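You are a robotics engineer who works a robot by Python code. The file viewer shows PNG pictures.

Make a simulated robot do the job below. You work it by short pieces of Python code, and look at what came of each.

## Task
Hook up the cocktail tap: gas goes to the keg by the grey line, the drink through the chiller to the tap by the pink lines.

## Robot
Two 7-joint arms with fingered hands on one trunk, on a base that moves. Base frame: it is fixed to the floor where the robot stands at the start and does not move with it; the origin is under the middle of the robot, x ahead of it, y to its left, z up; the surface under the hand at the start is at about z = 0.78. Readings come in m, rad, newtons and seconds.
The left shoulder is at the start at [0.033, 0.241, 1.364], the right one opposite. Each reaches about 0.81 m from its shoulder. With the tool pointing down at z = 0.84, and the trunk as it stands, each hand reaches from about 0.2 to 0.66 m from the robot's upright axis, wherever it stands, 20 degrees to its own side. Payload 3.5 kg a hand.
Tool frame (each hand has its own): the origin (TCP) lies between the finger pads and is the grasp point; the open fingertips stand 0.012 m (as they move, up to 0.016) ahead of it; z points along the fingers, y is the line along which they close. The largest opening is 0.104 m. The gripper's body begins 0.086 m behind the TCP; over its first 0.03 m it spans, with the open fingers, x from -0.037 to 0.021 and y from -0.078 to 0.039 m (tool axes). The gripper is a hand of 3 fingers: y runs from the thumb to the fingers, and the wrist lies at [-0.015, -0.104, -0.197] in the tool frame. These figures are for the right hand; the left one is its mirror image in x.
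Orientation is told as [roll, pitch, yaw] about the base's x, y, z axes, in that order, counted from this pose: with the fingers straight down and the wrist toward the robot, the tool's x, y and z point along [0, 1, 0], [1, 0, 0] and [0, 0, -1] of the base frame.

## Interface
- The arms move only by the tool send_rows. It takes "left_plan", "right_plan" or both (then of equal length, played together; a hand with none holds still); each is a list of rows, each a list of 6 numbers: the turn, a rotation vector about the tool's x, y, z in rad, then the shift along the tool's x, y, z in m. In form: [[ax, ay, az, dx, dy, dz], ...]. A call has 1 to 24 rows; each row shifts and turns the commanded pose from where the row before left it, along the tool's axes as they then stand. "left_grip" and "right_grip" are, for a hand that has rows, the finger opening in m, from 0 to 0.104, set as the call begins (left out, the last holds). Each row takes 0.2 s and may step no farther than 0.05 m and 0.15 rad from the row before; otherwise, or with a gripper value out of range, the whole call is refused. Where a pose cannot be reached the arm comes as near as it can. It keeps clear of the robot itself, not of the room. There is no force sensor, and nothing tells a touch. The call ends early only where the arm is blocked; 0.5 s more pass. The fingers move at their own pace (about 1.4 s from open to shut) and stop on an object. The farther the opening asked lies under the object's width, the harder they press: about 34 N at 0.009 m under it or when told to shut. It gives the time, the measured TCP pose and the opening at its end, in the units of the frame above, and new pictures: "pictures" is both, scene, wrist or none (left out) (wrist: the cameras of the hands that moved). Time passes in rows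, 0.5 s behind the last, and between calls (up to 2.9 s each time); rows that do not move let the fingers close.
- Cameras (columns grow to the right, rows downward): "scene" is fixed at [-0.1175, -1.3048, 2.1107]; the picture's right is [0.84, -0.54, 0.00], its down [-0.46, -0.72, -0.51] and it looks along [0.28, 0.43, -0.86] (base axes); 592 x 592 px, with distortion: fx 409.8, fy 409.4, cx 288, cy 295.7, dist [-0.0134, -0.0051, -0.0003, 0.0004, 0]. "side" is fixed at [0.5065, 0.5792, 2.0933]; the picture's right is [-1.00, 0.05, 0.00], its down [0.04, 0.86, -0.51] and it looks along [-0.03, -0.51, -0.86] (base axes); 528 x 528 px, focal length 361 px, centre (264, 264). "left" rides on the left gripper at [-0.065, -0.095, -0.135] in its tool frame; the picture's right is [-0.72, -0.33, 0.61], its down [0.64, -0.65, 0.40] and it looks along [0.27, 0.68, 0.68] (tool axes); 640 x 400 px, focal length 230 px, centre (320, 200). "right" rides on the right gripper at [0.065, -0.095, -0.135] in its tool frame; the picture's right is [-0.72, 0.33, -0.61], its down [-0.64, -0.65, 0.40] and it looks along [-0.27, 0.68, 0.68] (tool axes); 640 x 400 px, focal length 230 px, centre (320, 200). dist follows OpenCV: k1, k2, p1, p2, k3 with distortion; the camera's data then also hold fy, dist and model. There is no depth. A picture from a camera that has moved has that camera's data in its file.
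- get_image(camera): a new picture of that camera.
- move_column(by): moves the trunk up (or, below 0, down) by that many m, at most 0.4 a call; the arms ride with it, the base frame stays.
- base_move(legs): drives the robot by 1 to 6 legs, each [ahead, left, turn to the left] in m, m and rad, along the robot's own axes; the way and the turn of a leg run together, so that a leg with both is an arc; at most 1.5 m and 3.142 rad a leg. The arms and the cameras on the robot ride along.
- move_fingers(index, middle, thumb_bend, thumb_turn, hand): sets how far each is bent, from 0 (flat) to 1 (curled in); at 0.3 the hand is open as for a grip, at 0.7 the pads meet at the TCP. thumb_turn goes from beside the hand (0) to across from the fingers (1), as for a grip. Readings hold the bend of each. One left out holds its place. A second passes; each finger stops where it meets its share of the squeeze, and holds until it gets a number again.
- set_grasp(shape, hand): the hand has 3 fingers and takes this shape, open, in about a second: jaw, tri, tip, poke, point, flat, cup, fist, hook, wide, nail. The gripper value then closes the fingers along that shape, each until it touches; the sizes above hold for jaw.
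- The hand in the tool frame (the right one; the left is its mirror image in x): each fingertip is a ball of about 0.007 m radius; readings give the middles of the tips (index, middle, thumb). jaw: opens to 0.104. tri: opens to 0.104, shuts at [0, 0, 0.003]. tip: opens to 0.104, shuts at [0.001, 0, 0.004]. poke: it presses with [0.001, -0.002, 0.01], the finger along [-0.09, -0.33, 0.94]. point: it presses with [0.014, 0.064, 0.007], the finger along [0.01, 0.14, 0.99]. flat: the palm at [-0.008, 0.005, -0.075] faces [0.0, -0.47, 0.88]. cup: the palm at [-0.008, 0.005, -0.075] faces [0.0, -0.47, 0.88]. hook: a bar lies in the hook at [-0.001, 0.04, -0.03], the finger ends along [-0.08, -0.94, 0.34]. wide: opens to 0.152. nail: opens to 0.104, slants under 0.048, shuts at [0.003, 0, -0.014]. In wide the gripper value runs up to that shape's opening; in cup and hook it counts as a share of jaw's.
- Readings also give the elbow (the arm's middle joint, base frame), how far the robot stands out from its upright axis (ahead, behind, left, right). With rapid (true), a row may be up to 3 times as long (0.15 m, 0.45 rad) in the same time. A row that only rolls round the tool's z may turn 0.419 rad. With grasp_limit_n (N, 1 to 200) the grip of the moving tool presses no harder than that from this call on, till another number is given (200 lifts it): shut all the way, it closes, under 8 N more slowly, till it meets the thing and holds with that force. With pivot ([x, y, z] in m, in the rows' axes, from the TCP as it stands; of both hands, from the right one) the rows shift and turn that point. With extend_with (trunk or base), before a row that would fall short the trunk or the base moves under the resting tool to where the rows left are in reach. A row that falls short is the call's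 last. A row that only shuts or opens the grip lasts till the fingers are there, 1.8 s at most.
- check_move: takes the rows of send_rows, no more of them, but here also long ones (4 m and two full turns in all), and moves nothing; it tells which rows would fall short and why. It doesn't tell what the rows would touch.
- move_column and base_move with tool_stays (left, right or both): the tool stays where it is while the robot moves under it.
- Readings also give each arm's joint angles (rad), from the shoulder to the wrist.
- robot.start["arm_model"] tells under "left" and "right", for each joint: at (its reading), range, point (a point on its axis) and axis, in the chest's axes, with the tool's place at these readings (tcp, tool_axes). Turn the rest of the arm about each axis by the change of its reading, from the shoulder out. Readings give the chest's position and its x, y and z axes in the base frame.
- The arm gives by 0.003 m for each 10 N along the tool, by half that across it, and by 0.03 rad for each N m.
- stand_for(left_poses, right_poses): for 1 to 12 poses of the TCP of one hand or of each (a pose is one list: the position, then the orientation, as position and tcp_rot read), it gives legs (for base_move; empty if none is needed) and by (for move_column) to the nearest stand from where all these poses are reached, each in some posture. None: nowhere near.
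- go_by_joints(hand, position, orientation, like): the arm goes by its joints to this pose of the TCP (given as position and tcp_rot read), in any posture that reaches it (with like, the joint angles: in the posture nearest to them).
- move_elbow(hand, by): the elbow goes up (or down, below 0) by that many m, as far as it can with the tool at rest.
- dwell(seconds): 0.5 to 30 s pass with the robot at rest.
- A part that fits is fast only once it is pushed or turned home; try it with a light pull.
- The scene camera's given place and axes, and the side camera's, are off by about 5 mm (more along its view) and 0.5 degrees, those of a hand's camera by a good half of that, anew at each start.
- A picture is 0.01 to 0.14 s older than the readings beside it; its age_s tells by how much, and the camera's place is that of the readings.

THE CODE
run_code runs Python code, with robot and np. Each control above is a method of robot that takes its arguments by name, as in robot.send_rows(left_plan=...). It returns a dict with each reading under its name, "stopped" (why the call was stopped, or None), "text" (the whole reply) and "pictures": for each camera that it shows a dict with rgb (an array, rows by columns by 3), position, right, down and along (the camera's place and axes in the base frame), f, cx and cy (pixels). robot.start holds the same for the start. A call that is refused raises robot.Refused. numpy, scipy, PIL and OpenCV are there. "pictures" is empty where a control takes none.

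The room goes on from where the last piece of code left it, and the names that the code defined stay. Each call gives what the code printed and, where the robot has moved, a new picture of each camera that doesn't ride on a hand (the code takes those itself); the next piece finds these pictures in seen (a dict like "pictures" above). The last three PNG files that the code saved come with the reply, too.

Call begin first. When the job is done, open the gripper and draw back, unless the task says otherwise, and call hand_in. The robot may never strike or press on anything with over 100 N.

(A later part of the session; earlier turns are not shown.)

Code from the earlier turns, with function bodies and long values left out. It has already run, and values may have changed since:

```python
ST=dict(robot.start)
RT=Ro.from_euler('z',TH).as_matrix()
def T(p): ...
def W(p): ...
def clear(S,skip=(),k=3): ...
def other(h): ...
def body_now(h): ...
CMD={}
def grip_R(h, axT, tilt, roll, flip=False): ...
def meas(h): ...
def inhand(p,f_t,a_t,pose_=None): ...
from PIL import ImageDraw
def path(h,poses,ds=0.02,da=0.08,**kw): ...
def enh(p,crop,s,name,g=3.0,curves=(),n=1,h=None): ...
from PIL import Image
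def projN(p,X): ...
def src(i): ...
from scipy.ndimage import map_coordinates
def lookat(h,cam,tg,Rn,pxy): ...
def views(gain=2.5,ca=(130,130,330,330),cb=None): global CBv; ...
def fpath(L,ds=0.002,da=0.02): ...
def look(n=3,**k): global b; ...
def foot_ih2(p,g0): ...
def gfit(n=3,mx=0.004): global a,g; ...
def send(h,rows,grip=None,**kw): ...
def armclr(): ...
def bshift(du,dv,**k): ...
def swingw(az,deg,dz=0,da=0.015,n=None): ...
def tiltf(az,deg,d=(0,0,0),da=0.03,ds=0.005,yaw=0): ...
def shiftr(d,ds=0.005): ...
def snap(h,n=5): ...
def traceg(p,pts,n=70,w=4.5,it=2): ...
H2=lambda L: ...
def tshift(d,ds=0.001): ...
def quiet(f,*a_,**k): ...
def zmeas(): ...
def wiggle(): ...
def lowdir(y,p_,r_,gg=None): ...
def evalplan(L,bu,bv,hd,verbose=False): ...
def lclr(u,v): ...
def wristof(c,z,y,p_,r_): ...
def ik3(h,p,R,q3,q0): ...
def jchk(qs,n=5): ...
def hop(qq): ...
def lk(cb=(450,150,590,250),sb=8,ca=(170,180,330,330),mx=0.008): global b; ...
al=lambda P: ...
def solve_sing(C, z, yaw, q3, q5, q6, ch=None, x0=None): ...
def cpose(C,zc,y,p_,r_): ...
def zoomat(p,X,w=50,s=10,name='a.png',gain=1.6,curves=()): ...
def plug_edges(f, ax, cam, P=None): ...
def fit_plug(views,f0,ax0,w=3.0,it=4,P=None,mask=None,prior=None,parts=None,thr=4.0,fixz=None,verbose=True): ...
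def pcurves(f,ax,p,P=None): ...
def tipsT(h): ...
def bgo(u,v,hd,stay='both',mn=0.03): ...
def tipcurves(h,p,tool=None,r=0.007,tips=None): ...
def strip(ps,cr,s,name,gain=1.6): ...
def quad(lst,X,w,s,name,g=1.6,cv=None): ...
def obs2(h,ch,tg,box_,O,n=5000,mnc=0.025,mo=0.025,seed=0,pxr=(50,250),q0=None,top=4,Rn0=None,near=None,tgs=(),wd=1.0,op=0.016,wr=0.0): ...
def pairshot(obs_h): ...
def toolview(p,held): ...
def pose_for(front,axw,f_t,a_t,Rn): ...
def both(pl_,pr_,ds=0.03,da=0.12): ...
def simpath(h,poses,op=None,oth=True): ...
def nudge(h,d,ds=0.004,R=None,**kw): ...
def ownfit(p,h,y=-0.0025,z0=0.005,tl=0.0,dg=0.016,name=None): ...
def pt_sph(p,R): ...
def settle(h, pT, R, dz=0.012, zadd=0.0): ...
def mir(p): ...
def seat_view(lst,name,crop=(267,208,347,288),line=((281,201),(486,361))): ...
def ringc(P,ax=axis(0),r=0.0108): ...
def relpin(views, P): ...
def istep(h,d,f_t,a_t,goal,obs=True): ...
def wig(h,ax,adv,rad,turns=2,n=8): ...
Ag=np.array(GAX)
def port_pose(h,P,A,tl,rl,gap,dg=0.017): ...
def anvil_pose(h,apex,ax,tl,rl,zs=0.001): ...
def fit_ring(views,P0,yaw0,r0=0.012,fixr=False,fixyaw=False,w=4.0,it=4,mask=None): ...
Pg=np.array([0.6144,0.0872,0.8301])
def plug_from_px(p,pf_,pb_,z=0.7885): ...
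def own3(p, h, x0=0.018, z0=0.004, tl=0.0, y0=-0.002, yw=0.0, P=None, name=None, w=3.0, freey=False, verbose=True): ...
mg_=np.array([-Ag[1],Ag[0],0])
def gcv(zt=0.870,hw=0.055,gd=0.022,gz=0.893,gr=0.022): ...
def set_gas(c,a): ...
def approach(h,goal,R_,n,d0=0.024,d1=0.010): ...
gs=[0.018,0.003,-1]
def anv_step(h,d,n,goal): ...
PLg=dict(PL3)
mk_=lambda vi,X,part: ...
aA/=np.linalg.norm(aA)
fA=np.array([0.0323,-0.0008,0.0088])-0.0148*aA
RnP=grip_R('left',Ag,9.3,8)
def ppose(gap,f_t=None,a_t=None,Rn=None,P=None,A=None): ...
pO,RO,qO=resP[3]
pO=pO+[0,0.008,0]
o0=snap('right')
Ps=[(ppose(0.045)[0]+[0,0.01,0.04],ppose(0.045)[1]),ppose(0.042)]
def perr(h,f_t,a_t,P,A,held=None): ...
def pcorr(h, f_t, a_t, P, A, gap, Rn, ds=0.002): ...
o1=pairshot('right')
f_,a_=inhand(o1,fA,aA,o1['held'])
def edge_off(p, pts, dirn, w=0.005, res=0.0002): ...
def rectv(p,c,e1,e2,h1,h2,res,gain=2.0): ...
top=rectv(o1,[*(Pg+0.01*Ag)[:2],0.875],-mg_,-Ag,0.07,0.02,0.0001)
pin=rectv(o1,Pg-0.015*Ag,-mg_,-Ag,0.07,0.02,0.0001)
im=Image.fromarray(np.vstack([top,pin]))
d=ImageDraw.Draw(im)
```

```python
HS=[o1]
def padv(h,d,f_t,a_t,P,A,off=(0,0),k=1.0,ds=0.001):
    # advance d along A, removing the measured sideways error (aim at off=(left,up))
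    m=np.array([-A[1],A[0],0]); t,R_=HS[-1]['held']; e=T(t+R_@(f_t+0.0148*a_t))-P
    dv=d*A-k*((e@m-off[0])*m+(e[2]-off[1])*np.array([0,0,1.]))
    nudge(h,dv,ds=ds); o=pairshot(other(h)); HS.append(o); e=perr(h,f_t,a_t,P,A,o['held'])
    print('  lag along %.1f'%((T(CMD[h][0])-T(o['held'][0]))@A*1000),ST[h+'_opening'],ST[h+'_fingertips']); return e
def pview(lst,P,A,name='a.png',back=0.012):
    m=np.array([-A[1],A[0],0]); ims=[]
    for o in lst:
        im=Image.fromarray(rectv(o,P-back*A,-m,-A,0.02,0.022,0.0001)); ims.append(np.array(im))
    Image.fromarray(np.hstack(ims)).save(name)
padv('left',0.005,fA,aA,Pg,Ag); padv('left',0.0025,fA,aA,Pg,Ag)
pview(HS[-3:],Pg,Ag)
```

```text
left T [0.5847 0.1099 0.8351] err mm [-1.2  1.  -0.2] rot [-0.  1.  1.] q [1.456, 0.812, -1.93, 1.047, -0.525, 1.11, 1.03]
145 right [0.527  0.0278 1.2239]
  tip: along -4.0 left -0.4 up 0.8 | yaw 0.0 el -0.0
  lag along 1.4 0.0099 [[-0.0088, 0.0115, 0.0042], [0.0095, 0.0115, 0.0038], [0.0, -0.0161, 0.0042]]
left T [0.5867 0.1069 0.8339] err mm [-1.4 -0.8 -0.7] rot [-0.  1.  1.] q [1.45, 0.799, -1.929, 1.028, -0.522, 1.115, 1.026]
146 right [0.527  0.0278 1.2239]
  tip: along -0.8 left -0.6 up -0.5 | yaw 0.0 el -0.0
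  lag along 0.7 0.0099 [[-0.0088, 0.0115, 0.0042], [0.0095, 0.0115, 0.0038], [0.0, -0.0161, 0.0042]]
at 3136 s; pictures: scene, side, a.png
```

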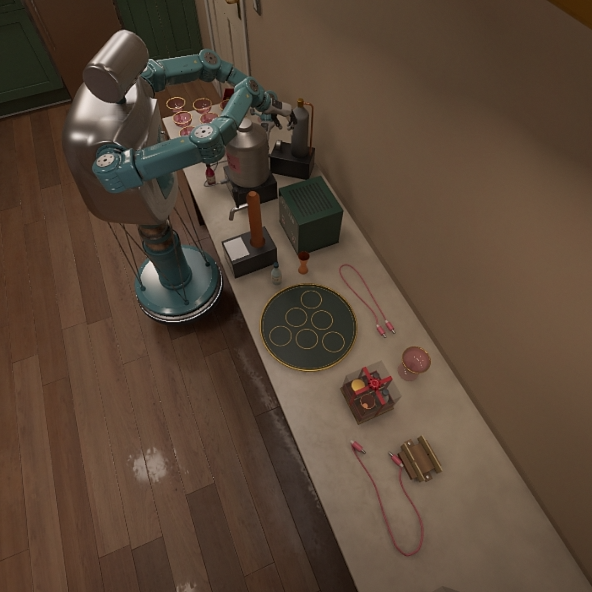

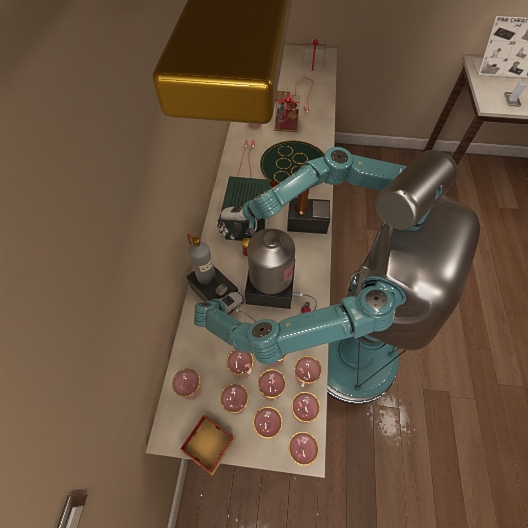

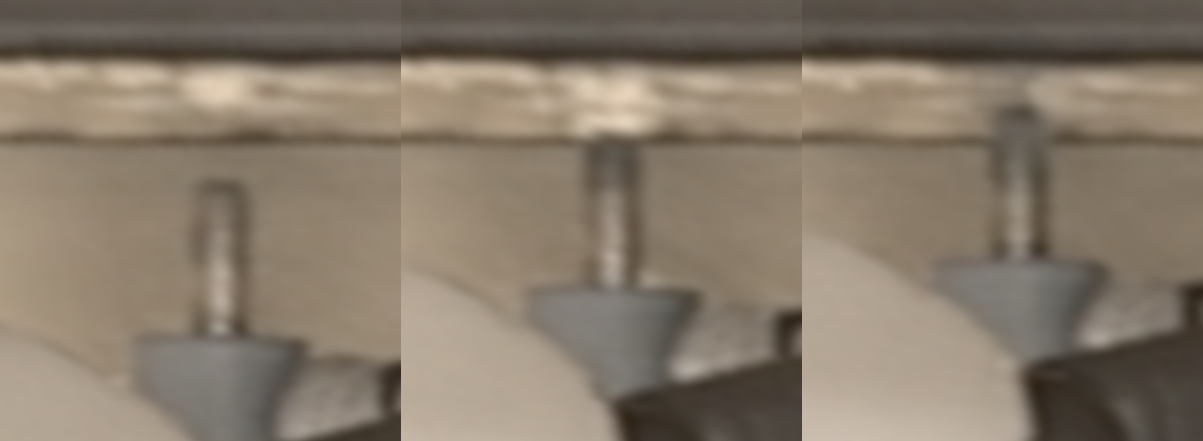

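```python
e=padv('left',0.002,fA,aA,Pg,Ag,k=0.5); own3(HS[-1]['own'],'left',*gs)
if e[0]>0.0006: e=padv('left',0.002,fA,aA,Pg,Ag,k=0.0); own3(HS[-1]['own'],'left',*gs)
pview(HS[-3:],Pg,Ag); strip([o1['own']]+[o['own'] for o in HS[-3:]],(290,190,380,280),5,'b.png',gain=2)
```

```text
left T [0.5891 0.1071 0.8343] err mm [-0.7  0.4 -0.5] rot [-0.  1.  2.] q [1.449, 0.789, -1.925, 1.009, -0.52, 1.126, 1.025]
147 right [0.527  0.0278 1.2239]
  tip: along 1.0 left 0.2 up 0.3 | yaw -0.0 el -0.0
  lag along 0.9 0.0099 [[-0.0088, 0.0115, 0.0042], [0.0095, 0.0115, 0.0038], [0.0, -0.0161, 0.0042]]
left dg 0.0195 z 0.0006 tilt 10.8 y -0.0020 n 24 mad 0.21
left T [0.5901 0.1046 0.835 ] err mm [-1.3 -0.8  0.2] rot [-0.  1.  1.] q [1.45, 0.785, -1.925, 1.004, -0.52, 1.129, 1.026]
148 right [0.5269 0.0279 1.224 ]
  tip: along 3.3 left -0.7 up 1.2 | yaw -0.0 el -0.0
  lag along 0.6 0.0108 [[-0.0088, 0.0115, 0.0042], [0.0095, 0.0115, 0.0038], [-0.0001, -0.015, 0.0029]]
left dg 0.0205 z -0.0002 tilt 14.1 y -0.0020 n 24 mad 0.26
at 3139 s; pictures: scene, side, a.png, b.png
```

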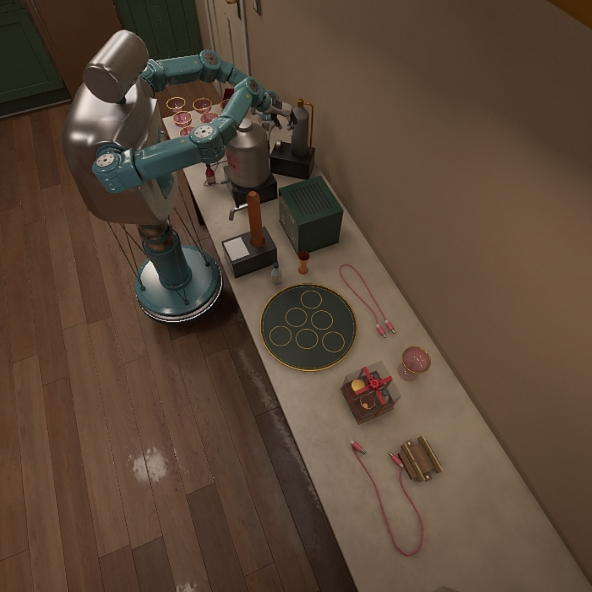

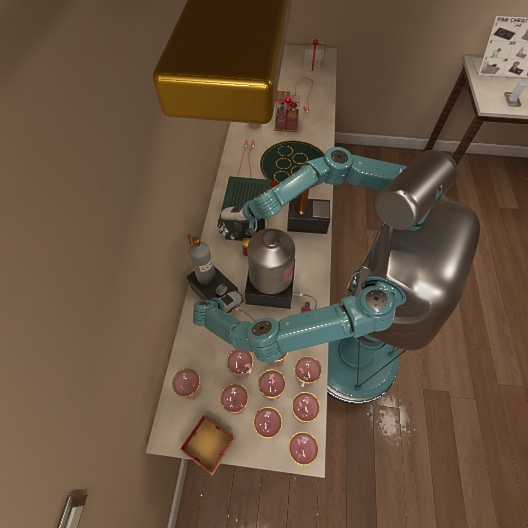

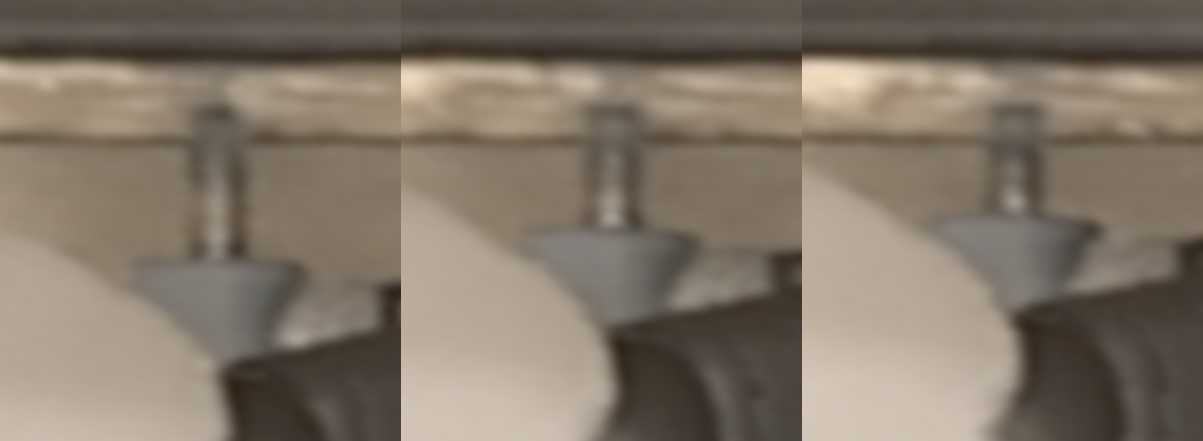

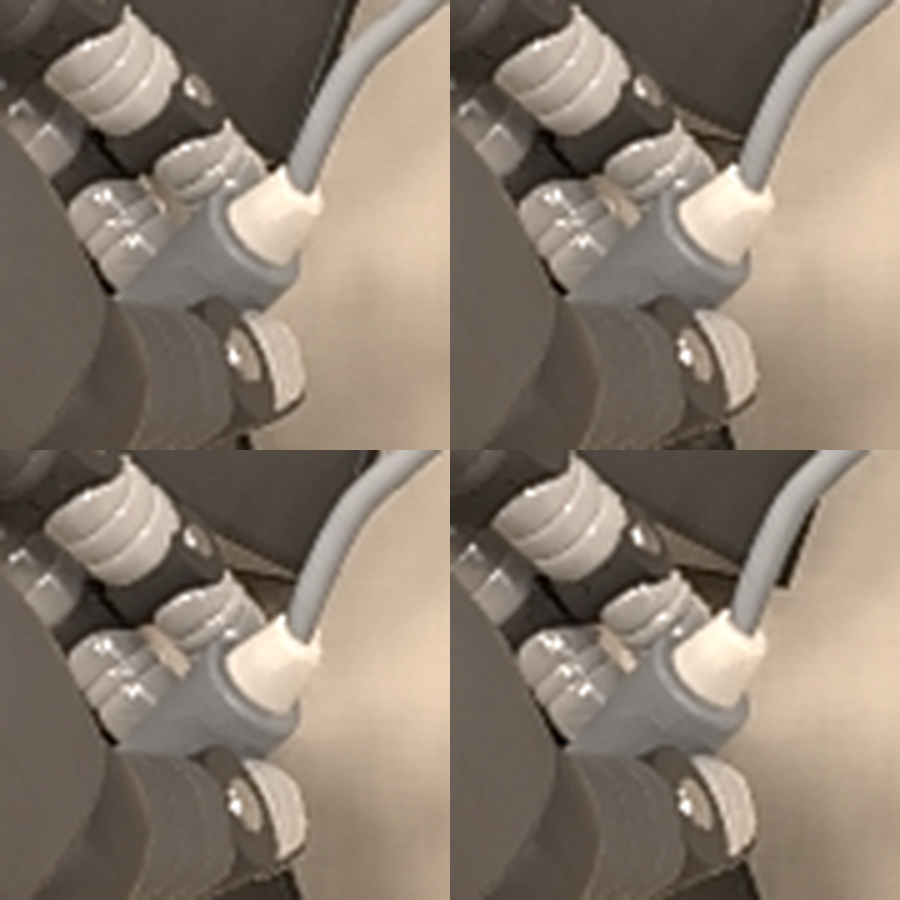

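```python
e=padv('left',0.002,fA,aA,Pg,Ag,off=(-0.0002,-0.0003),k=0.8); own3(HS[-1]['own'],'left',*gs)
send('left',[[0]*6]*3,0.0,grasp_limit_n=10)
e=padv('left',0.0025,fA,aA,Pg,Ag,off=(-0.0002,-0.0003),k=0.5); own3(HS[-1]['own'],'left',*gs)
pview(HS[-3:],Pg,Ag); strip([o1['own']]+[o['own'] for o in HS[-3:]],(290,190,380,280),5,'b.png',gain=2)
```

```text
left T [0.5908 0.1042 0.8328] err mm [-2.4 -0.4 -0.9] rot [-1.  4.  1.] q [1.443, 0.773, -1.922, 0.983, -0.517, 1.136, 1.021]
149 right [0.5267 0.0281 1.2241]
  tip: along 4.3 left -0.3 up -0.9 | yaw -0.0 el -0.1
  lag along 1.6 0.0132 [[-0.0088, 0.0115, 0.0042], [0.0095, 0.0131, 0.0032], [-0.0001, -0.015, 0.0029]]
left dg 0.0202 z -0.0009 tilt 12.0 y -0.0020 n 22 mad 0.16
left T [0.5922 0.1047 0.8335] err mm [-3.   1.7 -0.4] rot [-1.  4. -3.] q [1.442, 0.766, -1.92, 0.969, -0.515, 1.143, 1.019]
150 right [0.5282 0.0292 1.2231]
  tip: along 5.9 left -0.3 up -1.0 | yaw -0.2 el -0.1
  lag along 2.5 0.0113 [[-0.0088, 0.0115, 0.0042], [0.0081, 0.0125, 0.0035], [-0.0001, -0.015, 0.0029]]
left dg 0.0194 z -0.0005 tilt 11.0 y -0.0020 n 24 mad 0.19
at 3142 s; pictures: scene, side, a.png, b.png
```

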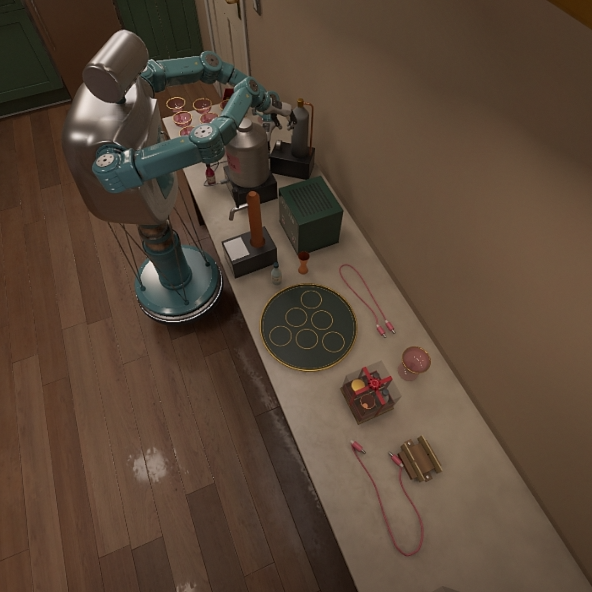

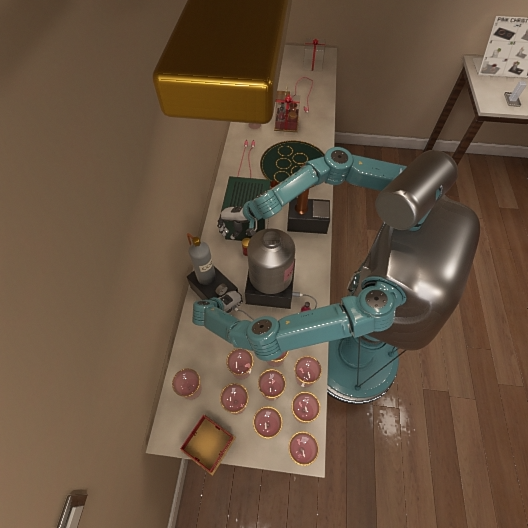

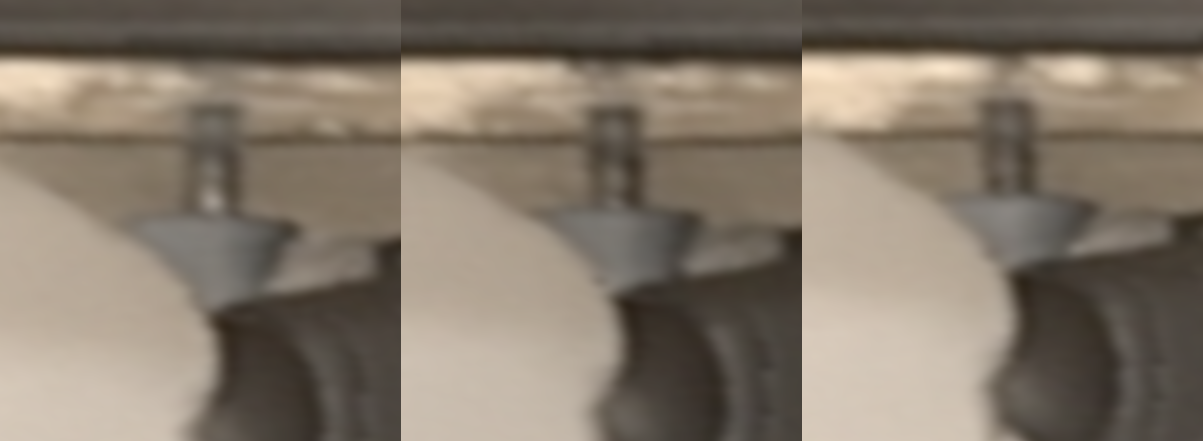

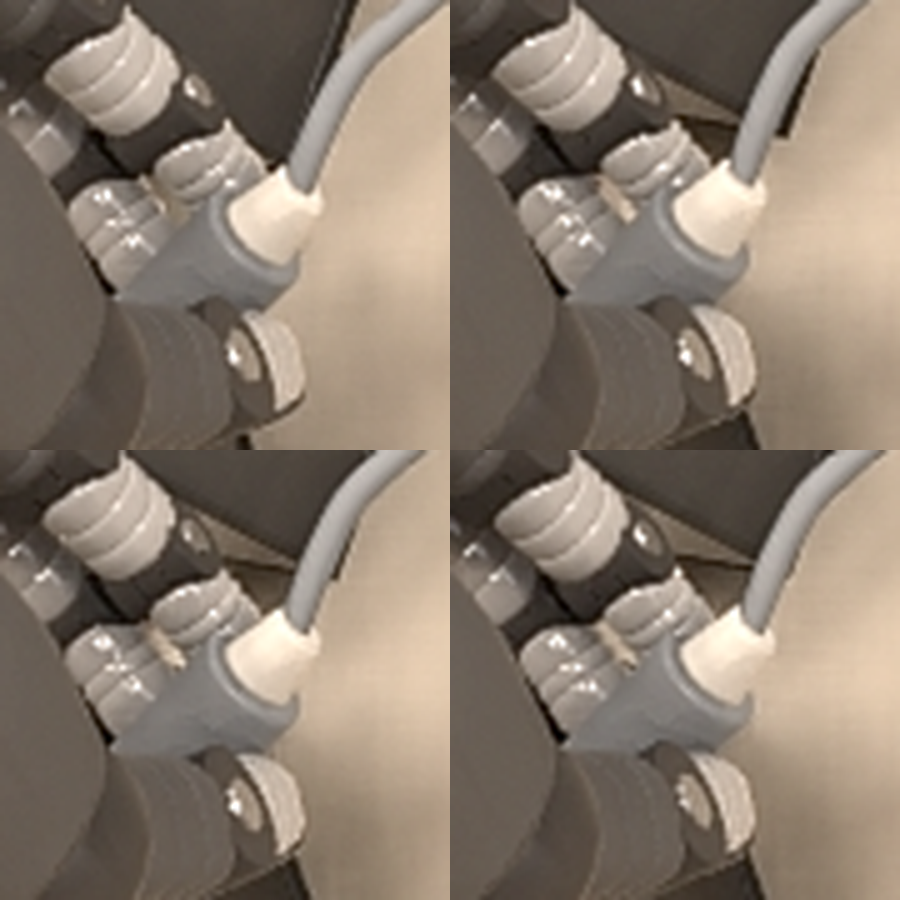

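```python
def pwig(h,adv,rad,f_t,a_t,P,A):
    wig(h,A,adv,rad); o=pairshot(other(h)); HS.append(o); e=perr(h,f_t,a_t,P,A,o['held']); m=np.array([-A[1],A[0],0]); l=T(CMD[h][0])-T(o['held'][0])
    print('  lag along %.1f left %.1f up %.1f'%(l@A*1000,l@m*1000,l[2]*1000),ST[h+'_opening'],ST[h+'_fingertips']); return e
send('left',[[0]*6]*2,0.0,grasp_limit_n=14)
pwig('left',0.003,0.0015,fA,aA,Pg,Ag); own3(HS[-1]['own'],'left',*gs)
pview(HS[-3:],Pg,Ag); strip([o1['own']]+[o['own'] for o in HS[-3:]],(290,190,380,280),5,'b.png',gain=2)
```

```text
left T [0.5973 0.1019 0.8336] err mm [-0.3  0.7 -0.3] rot [-1.  3. -3.] q [1.438, 0.754, -1.913, 0.944, -0.515, 1.155, 1.016]
151 right [0.5286 0.0289 1.223 ]
  tip: along 10.2 left 1.7 up -0.8 | yaw -0.0 el -0.1
  lag along 1.2 left -0.1 up 0.9 0.0112 [[-0.0089, 0.0108, 0.004], [0.0087, 0.0119, 0.0032], [-0.0005, -0.0159, 0.0032]]
left dg 0.0207 z -0.0006 tilt 9.0 y -0.0020 n 21 mad 0.28
at 3147 s; pictures: scene, side, a.png, b.png
```

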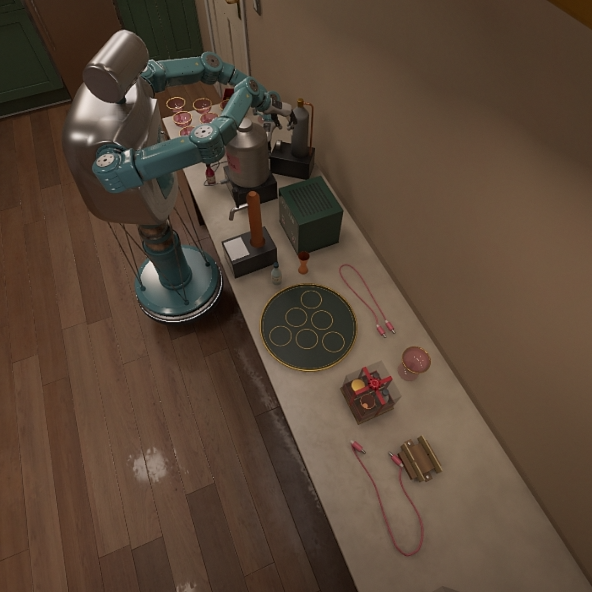

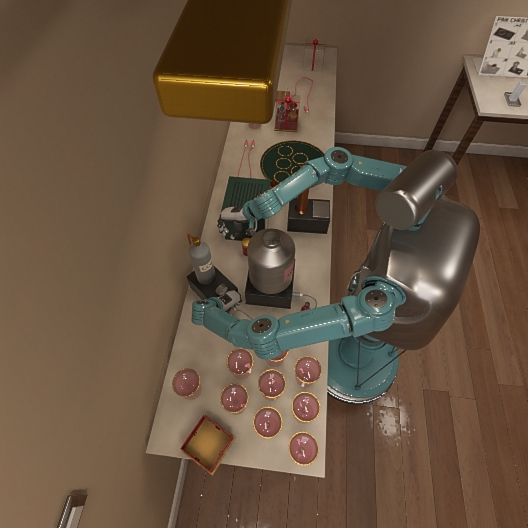

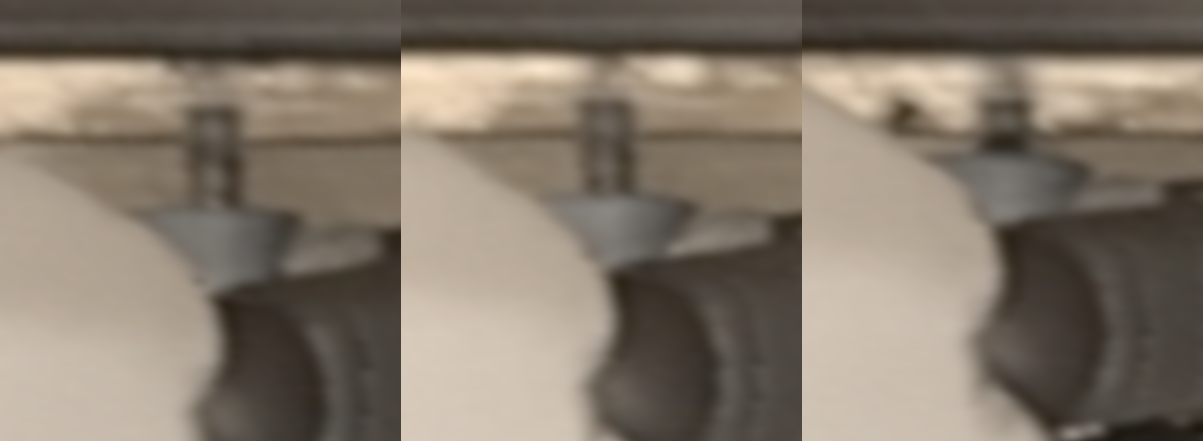

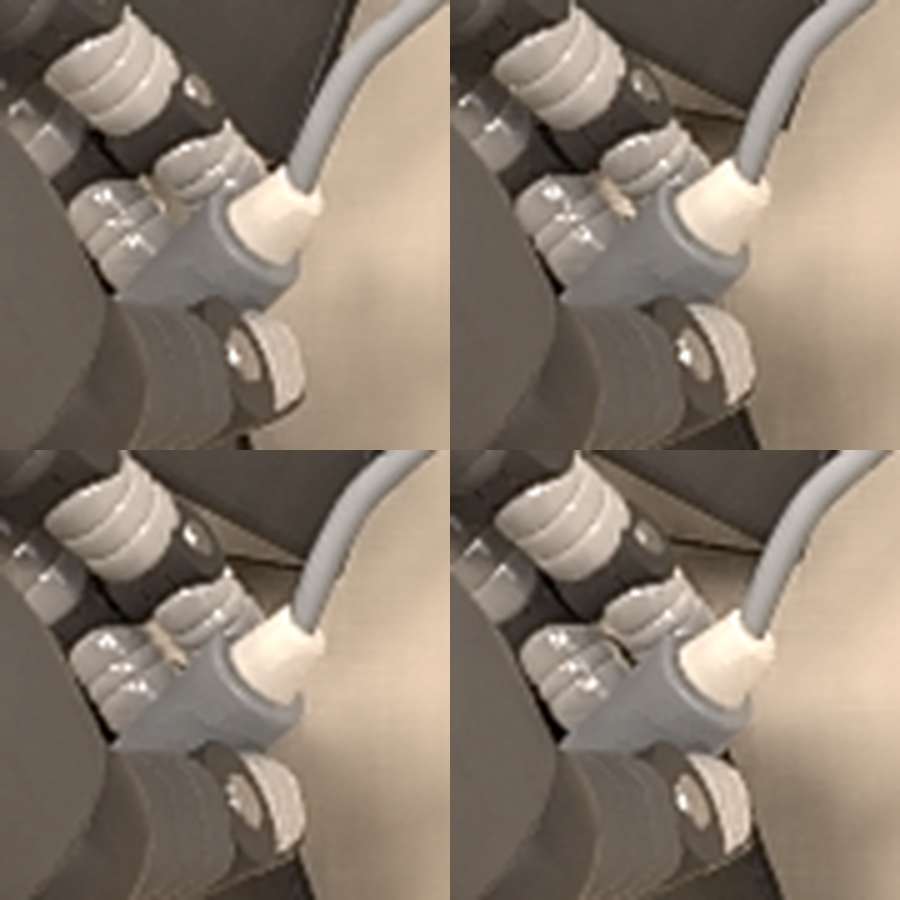

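```python
send('left',[[0]*6]*2,0.0,grasp_limit_n=18)
nudge('left',-0.001*mg_,ds=0.001)
pwig('left',0.0035,0.002,fA,aA,Pg,Ag); own3(HS[-1]['own'],'left',*gs)
pwig('left',0.003,0.002,fA,aA,Pg,Ag); own3(HS[-1]['own'],'left',*gs)
pview(HS[-3:],Pg,Ag); strip([o1['own']]+[o['own'] for o in HS[-3:]],(290,190,380,280),5,'b.png',gain=2)
```

```text
left T [0.5971 0.1017 0.8334] err mm [ 0.2  1.3 -0.5] rot [-0.  3. -3.] q [1.436, 0.75, -1.913, 0.941, -0.515, 1.155, 1.016]
left T [0.5956 0.1001 0.8319] err mm [-4.   1.9 -2. ] rot [-0.  3. -3.] q [1.433, 0.742, -1.908, 0.93, -0.518, 1.161, 1.018]
152 right [0.5281 0.0294 1.2231]
  tip: along 11.2 left -0.3 up -1.9 | yaw -0.1 el -0.2
  lag along 3.7 left 0.9 up 1.9 0.011 [[-0.0088, 0.0114, 0.0023], [0.0091, 0.0117, 0.0029], [0.0004, -0.0139, 0.0029]]
left dg 0.0192 z -0.0005 tilt 10.4 y -0.0020 n 23 mad 0.28
left T [0.5976 0.0996 0.8327] err mm [-4.5  3.3 -1.2] rot [ 3.  6. -4.] q [1.428, 0.73, -1.902, 0.904, -0.518, 1.176, 1.016]
153 right [0.5278 0.0296 1.2233]
  tip: along 12.9 left 1.0 up -2.0 | yaw -0.1 el -0.4
  lag along 5.0 left -0.4 up 1.9 0.0107 [[-0.0088, 0.0114, 0.0023], [0.0084, 0.012, 0.0028], [0.0004, -0.0139, 0.0029]]
left dg 0.0200 z -0.0008 tilt 9.8 y -0.0020 n 24 mad 0.28
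at 3156 s; pictures: scene, side, a.png, b.png
```

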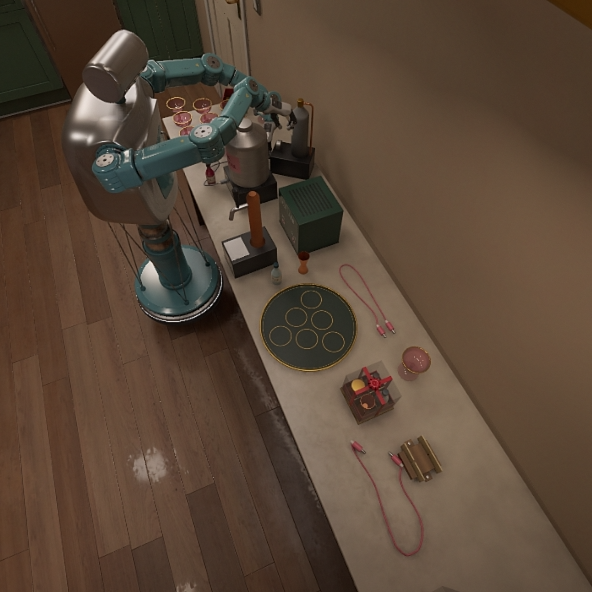

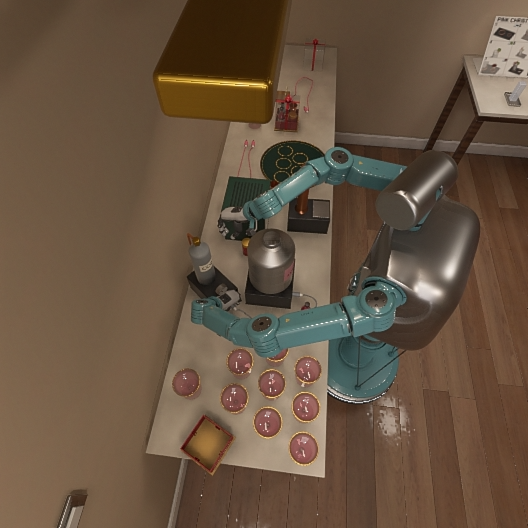

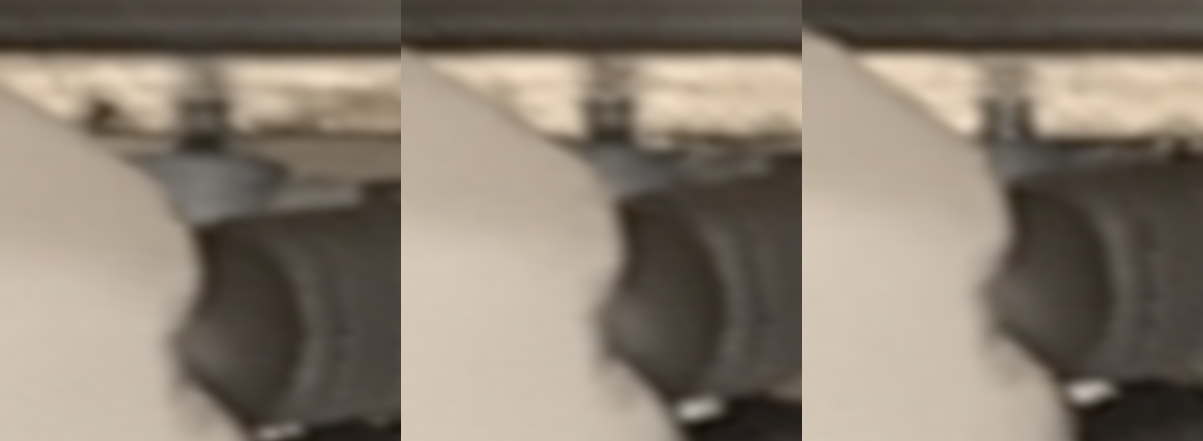

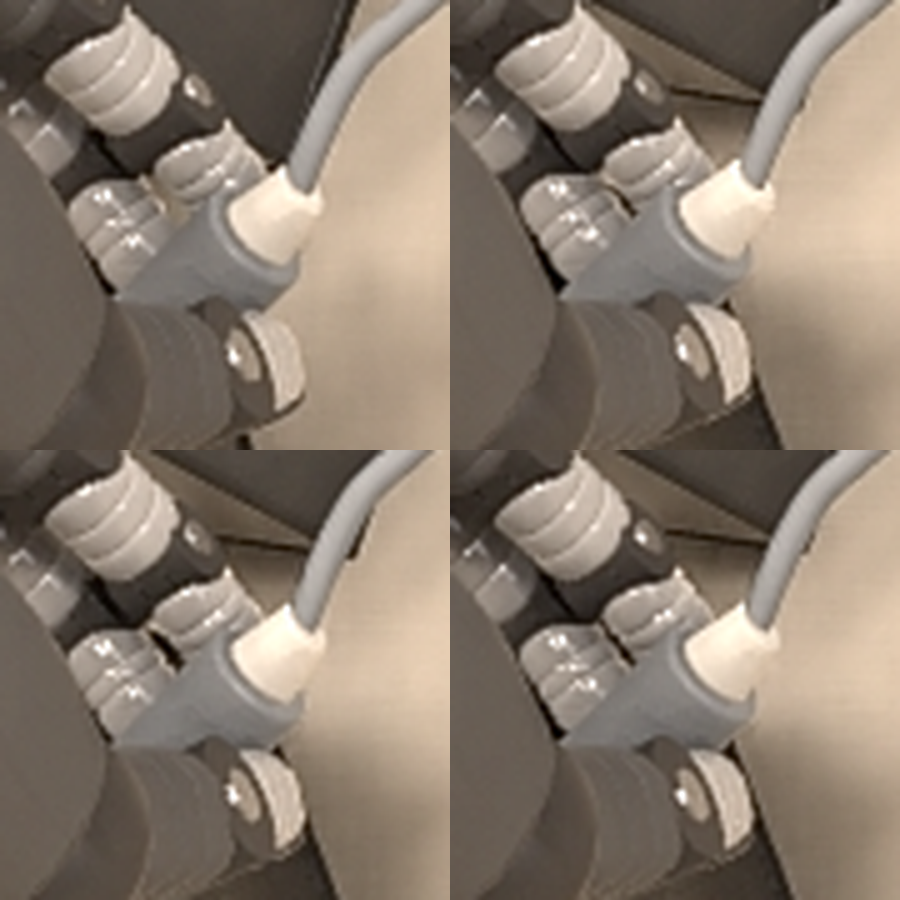

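```python
nudge('left',np.array([0,0,0.0015])-0.0007*mg_,ds=0.001)
pwig('left',0.003,0.003,fA,aA,Pg,Ag); own3(HS[-1]['own'],'left',*gs)
pview(HS[-3:],Pg,Ag); strip([o1['own']]+[o['own'] for o in HS[-3:]],(290,190,380,280),5,'b.png',gain=2)
```

```text
left T [0.5976 0.0996 0.8329] err mm [-4.   3.8 -2.5] rot [ 4.  7. -2.] q [1.429, 0.731, -1.902, 0.908, -0.52, 1.175, 1.019]
left T [0.5995 0.0986 0.8331] err mm [-4.4  4.7 -2.3] rot [ 4.  7. -4.] q [1.426, 0.721, -1.895, 0.892, -0.525, 1.183, 1.021]
154 right [0.5262 0.0303 1.2235]
  tip: along 15.1 left 0.6 up -1.6 | yaw -0.2 el -0.6
  lag along 5.8 left -0.8 up 2.9 0.0102 [[-0.0105, 0.0108, 0.0043], [0.0077, 0.0118, 0.0041], [-0.0011, -0.0143, 0.003]]
left dg 0.0170 z -0.0007 tilt 9.0 y -0.0020 n 26 mad 0.30
at 3161 s; pictures: scene, side, a.png, b.png
```

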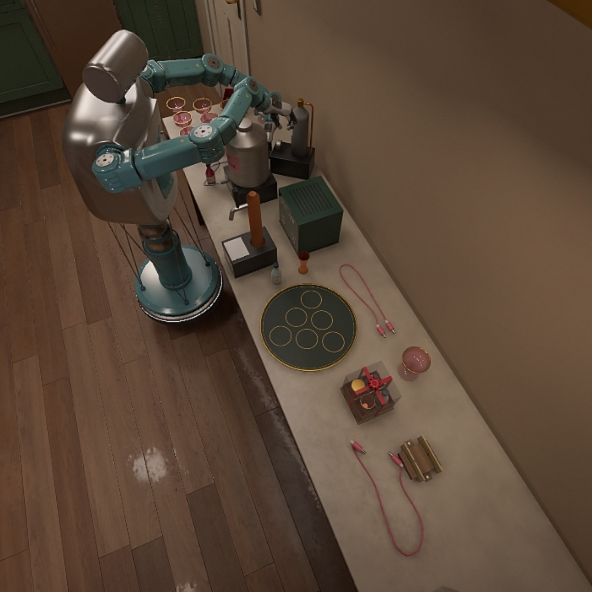

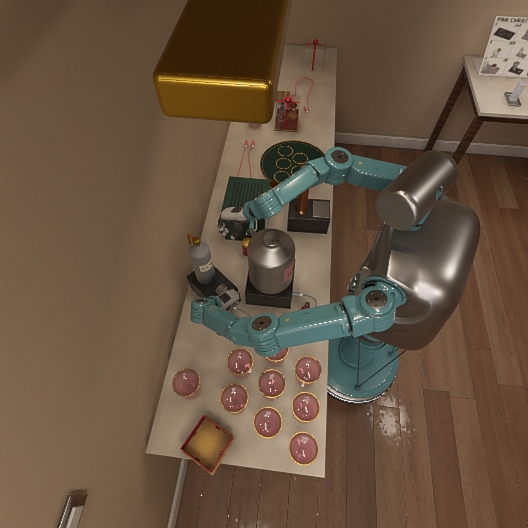

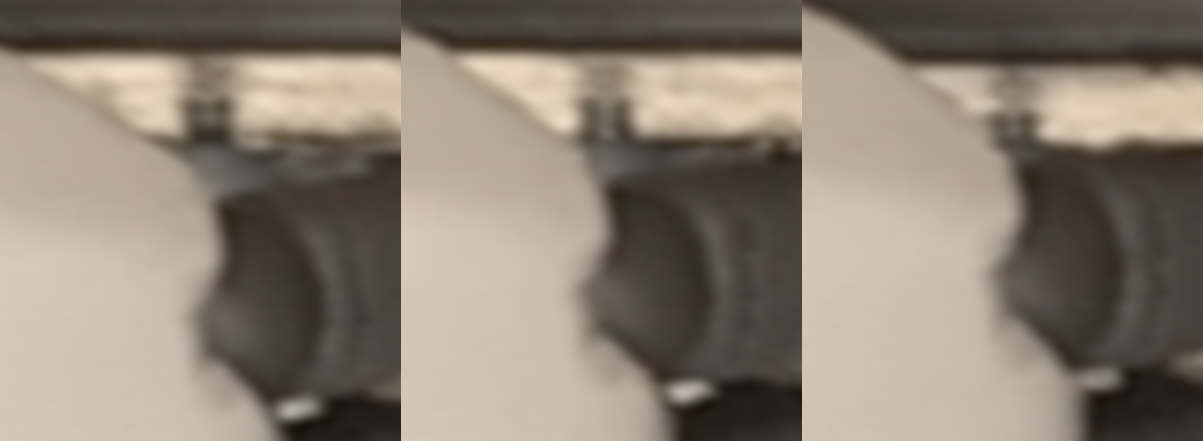

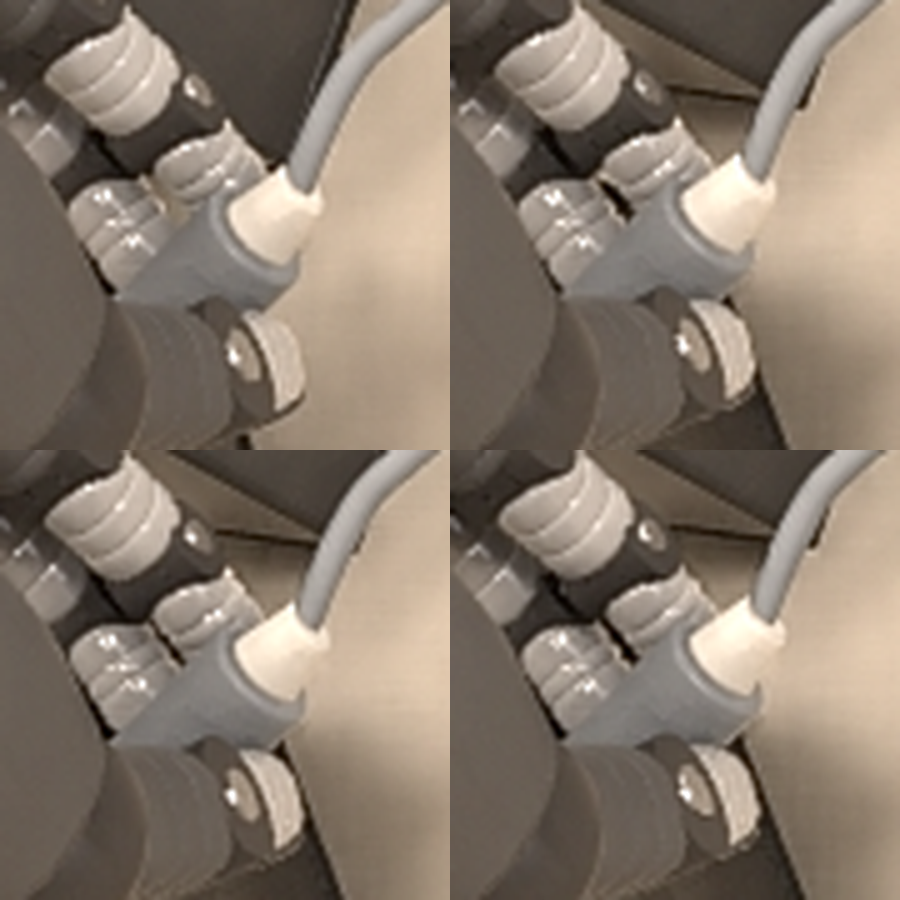

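```python
nudge('left',-0.0045*Ag-np.array([0,0,0.001]),ds=0.001); t,_=meas('left'); print((T(CMD['left'][0])-T(t))*1000)
send('left',[[0]*6]*6,0.030); print(ST['left_opening'])
o=pairshot('right'); HS.append(o)
# regrip pose: front 3 mm out, seat z 0.003 at the thumb
def regrip_pose(h,P,A,gap,tl,rl,dg=0.0215,zs=0.003,y=-0.002):
    R_=grip_R(h,A,tl,rl); return P-(gap+dg)*A-T(R_@[0,y,zs]),R_
pg_,Rg_=regrip_pose('left',Pg,Ag,0.003,17,8,dg=0.021)
print(simpath('left',[(pg_,Rg_)],op=0.03))
path('left',[(pg_-0.002*Ag,Rg_)],ds=0.002,da=0.03)
t,Rm=meas('left'); nudge('left',pg_-T(t),ds=0.001); t,Rm=meas('left'); print('off',((T(t)-pg_)*1000).round(1))
o=pairshot('right'); HS.append(o); pview(HS[-3:],Pg,Ag)
zoomat(o['own'],Pg-0.02*Ag,50,8,'b.png',1.8,pcurves(Pg-0.003*Ag,Ag,o['own'],PLg))
```

```text
left T [0.5982 0.099  0.8325] err mm [-2.3  2.3 -1.9] rot [ 1.  2. -1.] q [1.428, 0.735, -1.895, 0.915, -0.527, 1.168, 1.021]
[ 0.8898 -2.1382  2.0083]
0.0301
155 right [0.5276 0.0295 1.2231]
sim left ikerr 0.0000 [(0.0026, 'h:gasb'), (0.0097, 'h:kegb'), (0.0255, 'h:g0'), (0.0288, 'h:gauge')] other 0.183 q [ 1.41  0.85 -1.86  1.09 -0.53  1.03  0.92]
(np.float64(1.7075805796653027e-05), 0.0026, 0.1827816740511963)
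left T [0.5915 0.1036 0.8316] err mm [-0.9  0.9 -1.6] rot [-2. -2. -1.] q [1.401, 0.864, -1.854, 1.11, -0.532, 1.021, 0.918]
left T [0.5937 0.102  0.8336] err mm [-0.8  1.4 -1. ] rot [-3. -0. -1.] q [1.405, 0.859, -1.854, 1.105, -0.534, 1.025, 0.923]
off [-0.5  0.3  0.9]
156 right [0.5276 0.0295 1.2231]
b.png (281, 201, 381, 301) 8
at 3168 s; pictures: scene, side, a.png, b.png
```

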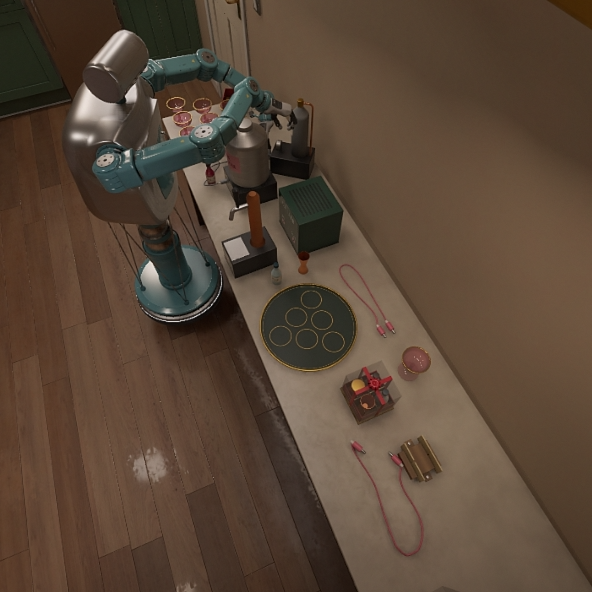

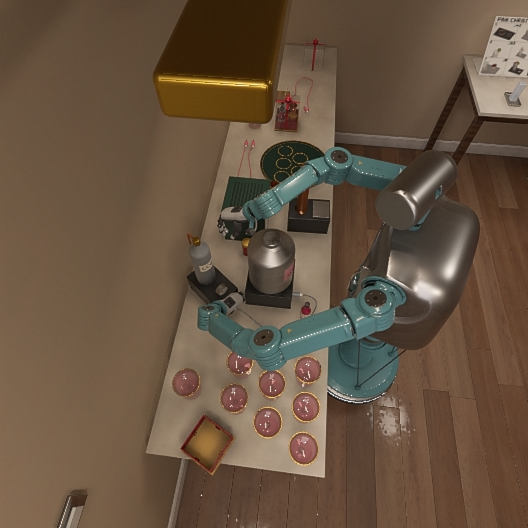

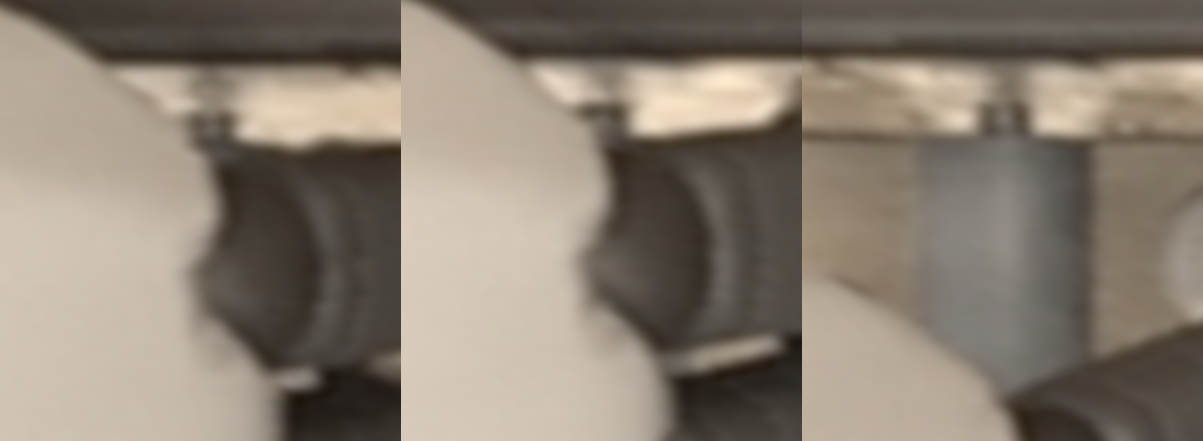

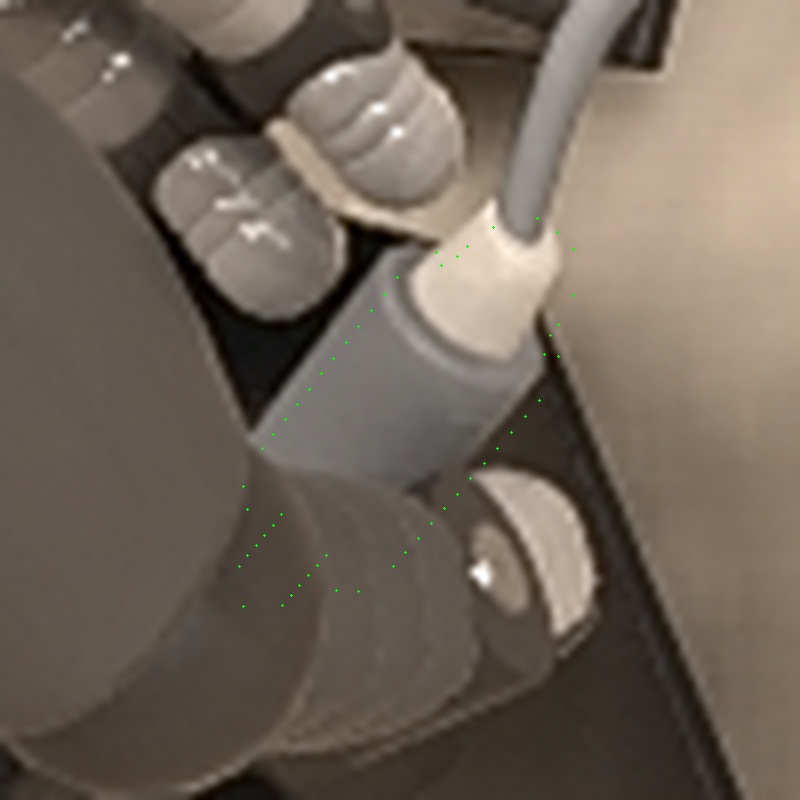

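```python
r=send('left',[[0]*6]*10,0.0,grasp_limit_n=6); print(r['left_opening'],r['left_fingertips'])
r=send('left',[[0]*6]*3,0.0,grasp_limit_n=18); print(r['left_opening'],r['left_fingertips'])
t,Rm=meas('left'); fB=Rm.T@(W(Pg-0.0033*Ag)-t); aB=Rm.T@W(Ag); print(fB,aB)
nudge('left',0.003*Ag,ds=0.001)
pwig('left',0.0035,0.0025,fB,aB,Pg,Ag)
pview(HS[-3:],Pg,Ag); strip([o['own'] for o in HS[-2:]],(290,190,380,280),5,'b.png',gain=2)
```

```text
0.0117 [[-0.008, 0.011, 0.0046], [0.0083, 0.0109, 0.0046], [0.001, -0.0166, 0.0031]]
0.0106 [[-0.0089, 0.0114, 0.0043], [0.0089, 0.0112, 0.0043], [0.0004, -0.0163, 0.003]]
[ 0.0201 -0.0024  0.0099] [ 0.9559 -0.0026  0.2937]
left T [0.5941 0.1017 0.8334] err mm [-2.8  2.9 -1.2] rot [ 0.  1. -1.] q [1.403, 0.852, -1.852, 1.093, -0.532, 1.031, 0.922]
left T [0.5946 0.0996 0.833 ] err mm [-5.   3.  -1.6] rot [ 2.  5. -5.] q [1.4, 0.836, -1.847, 1.072, -0.536, 1.045, 0.925]
157 right [0.526  0.0297 1.2232]
  tip: along 14.0 left -0.2 up -1.4 | yaw -0.2 el -0.4
  lag along 5.5 left 0.2 up 1.8 0.0099 [[-0.0089, 0.0114, 0.0043], [0.0089, 0.0111, 0.0054], [-0.0007, -0.0153, 0.0033]]
at 3177 s; pictures: scene, side, a.png, b.png
```

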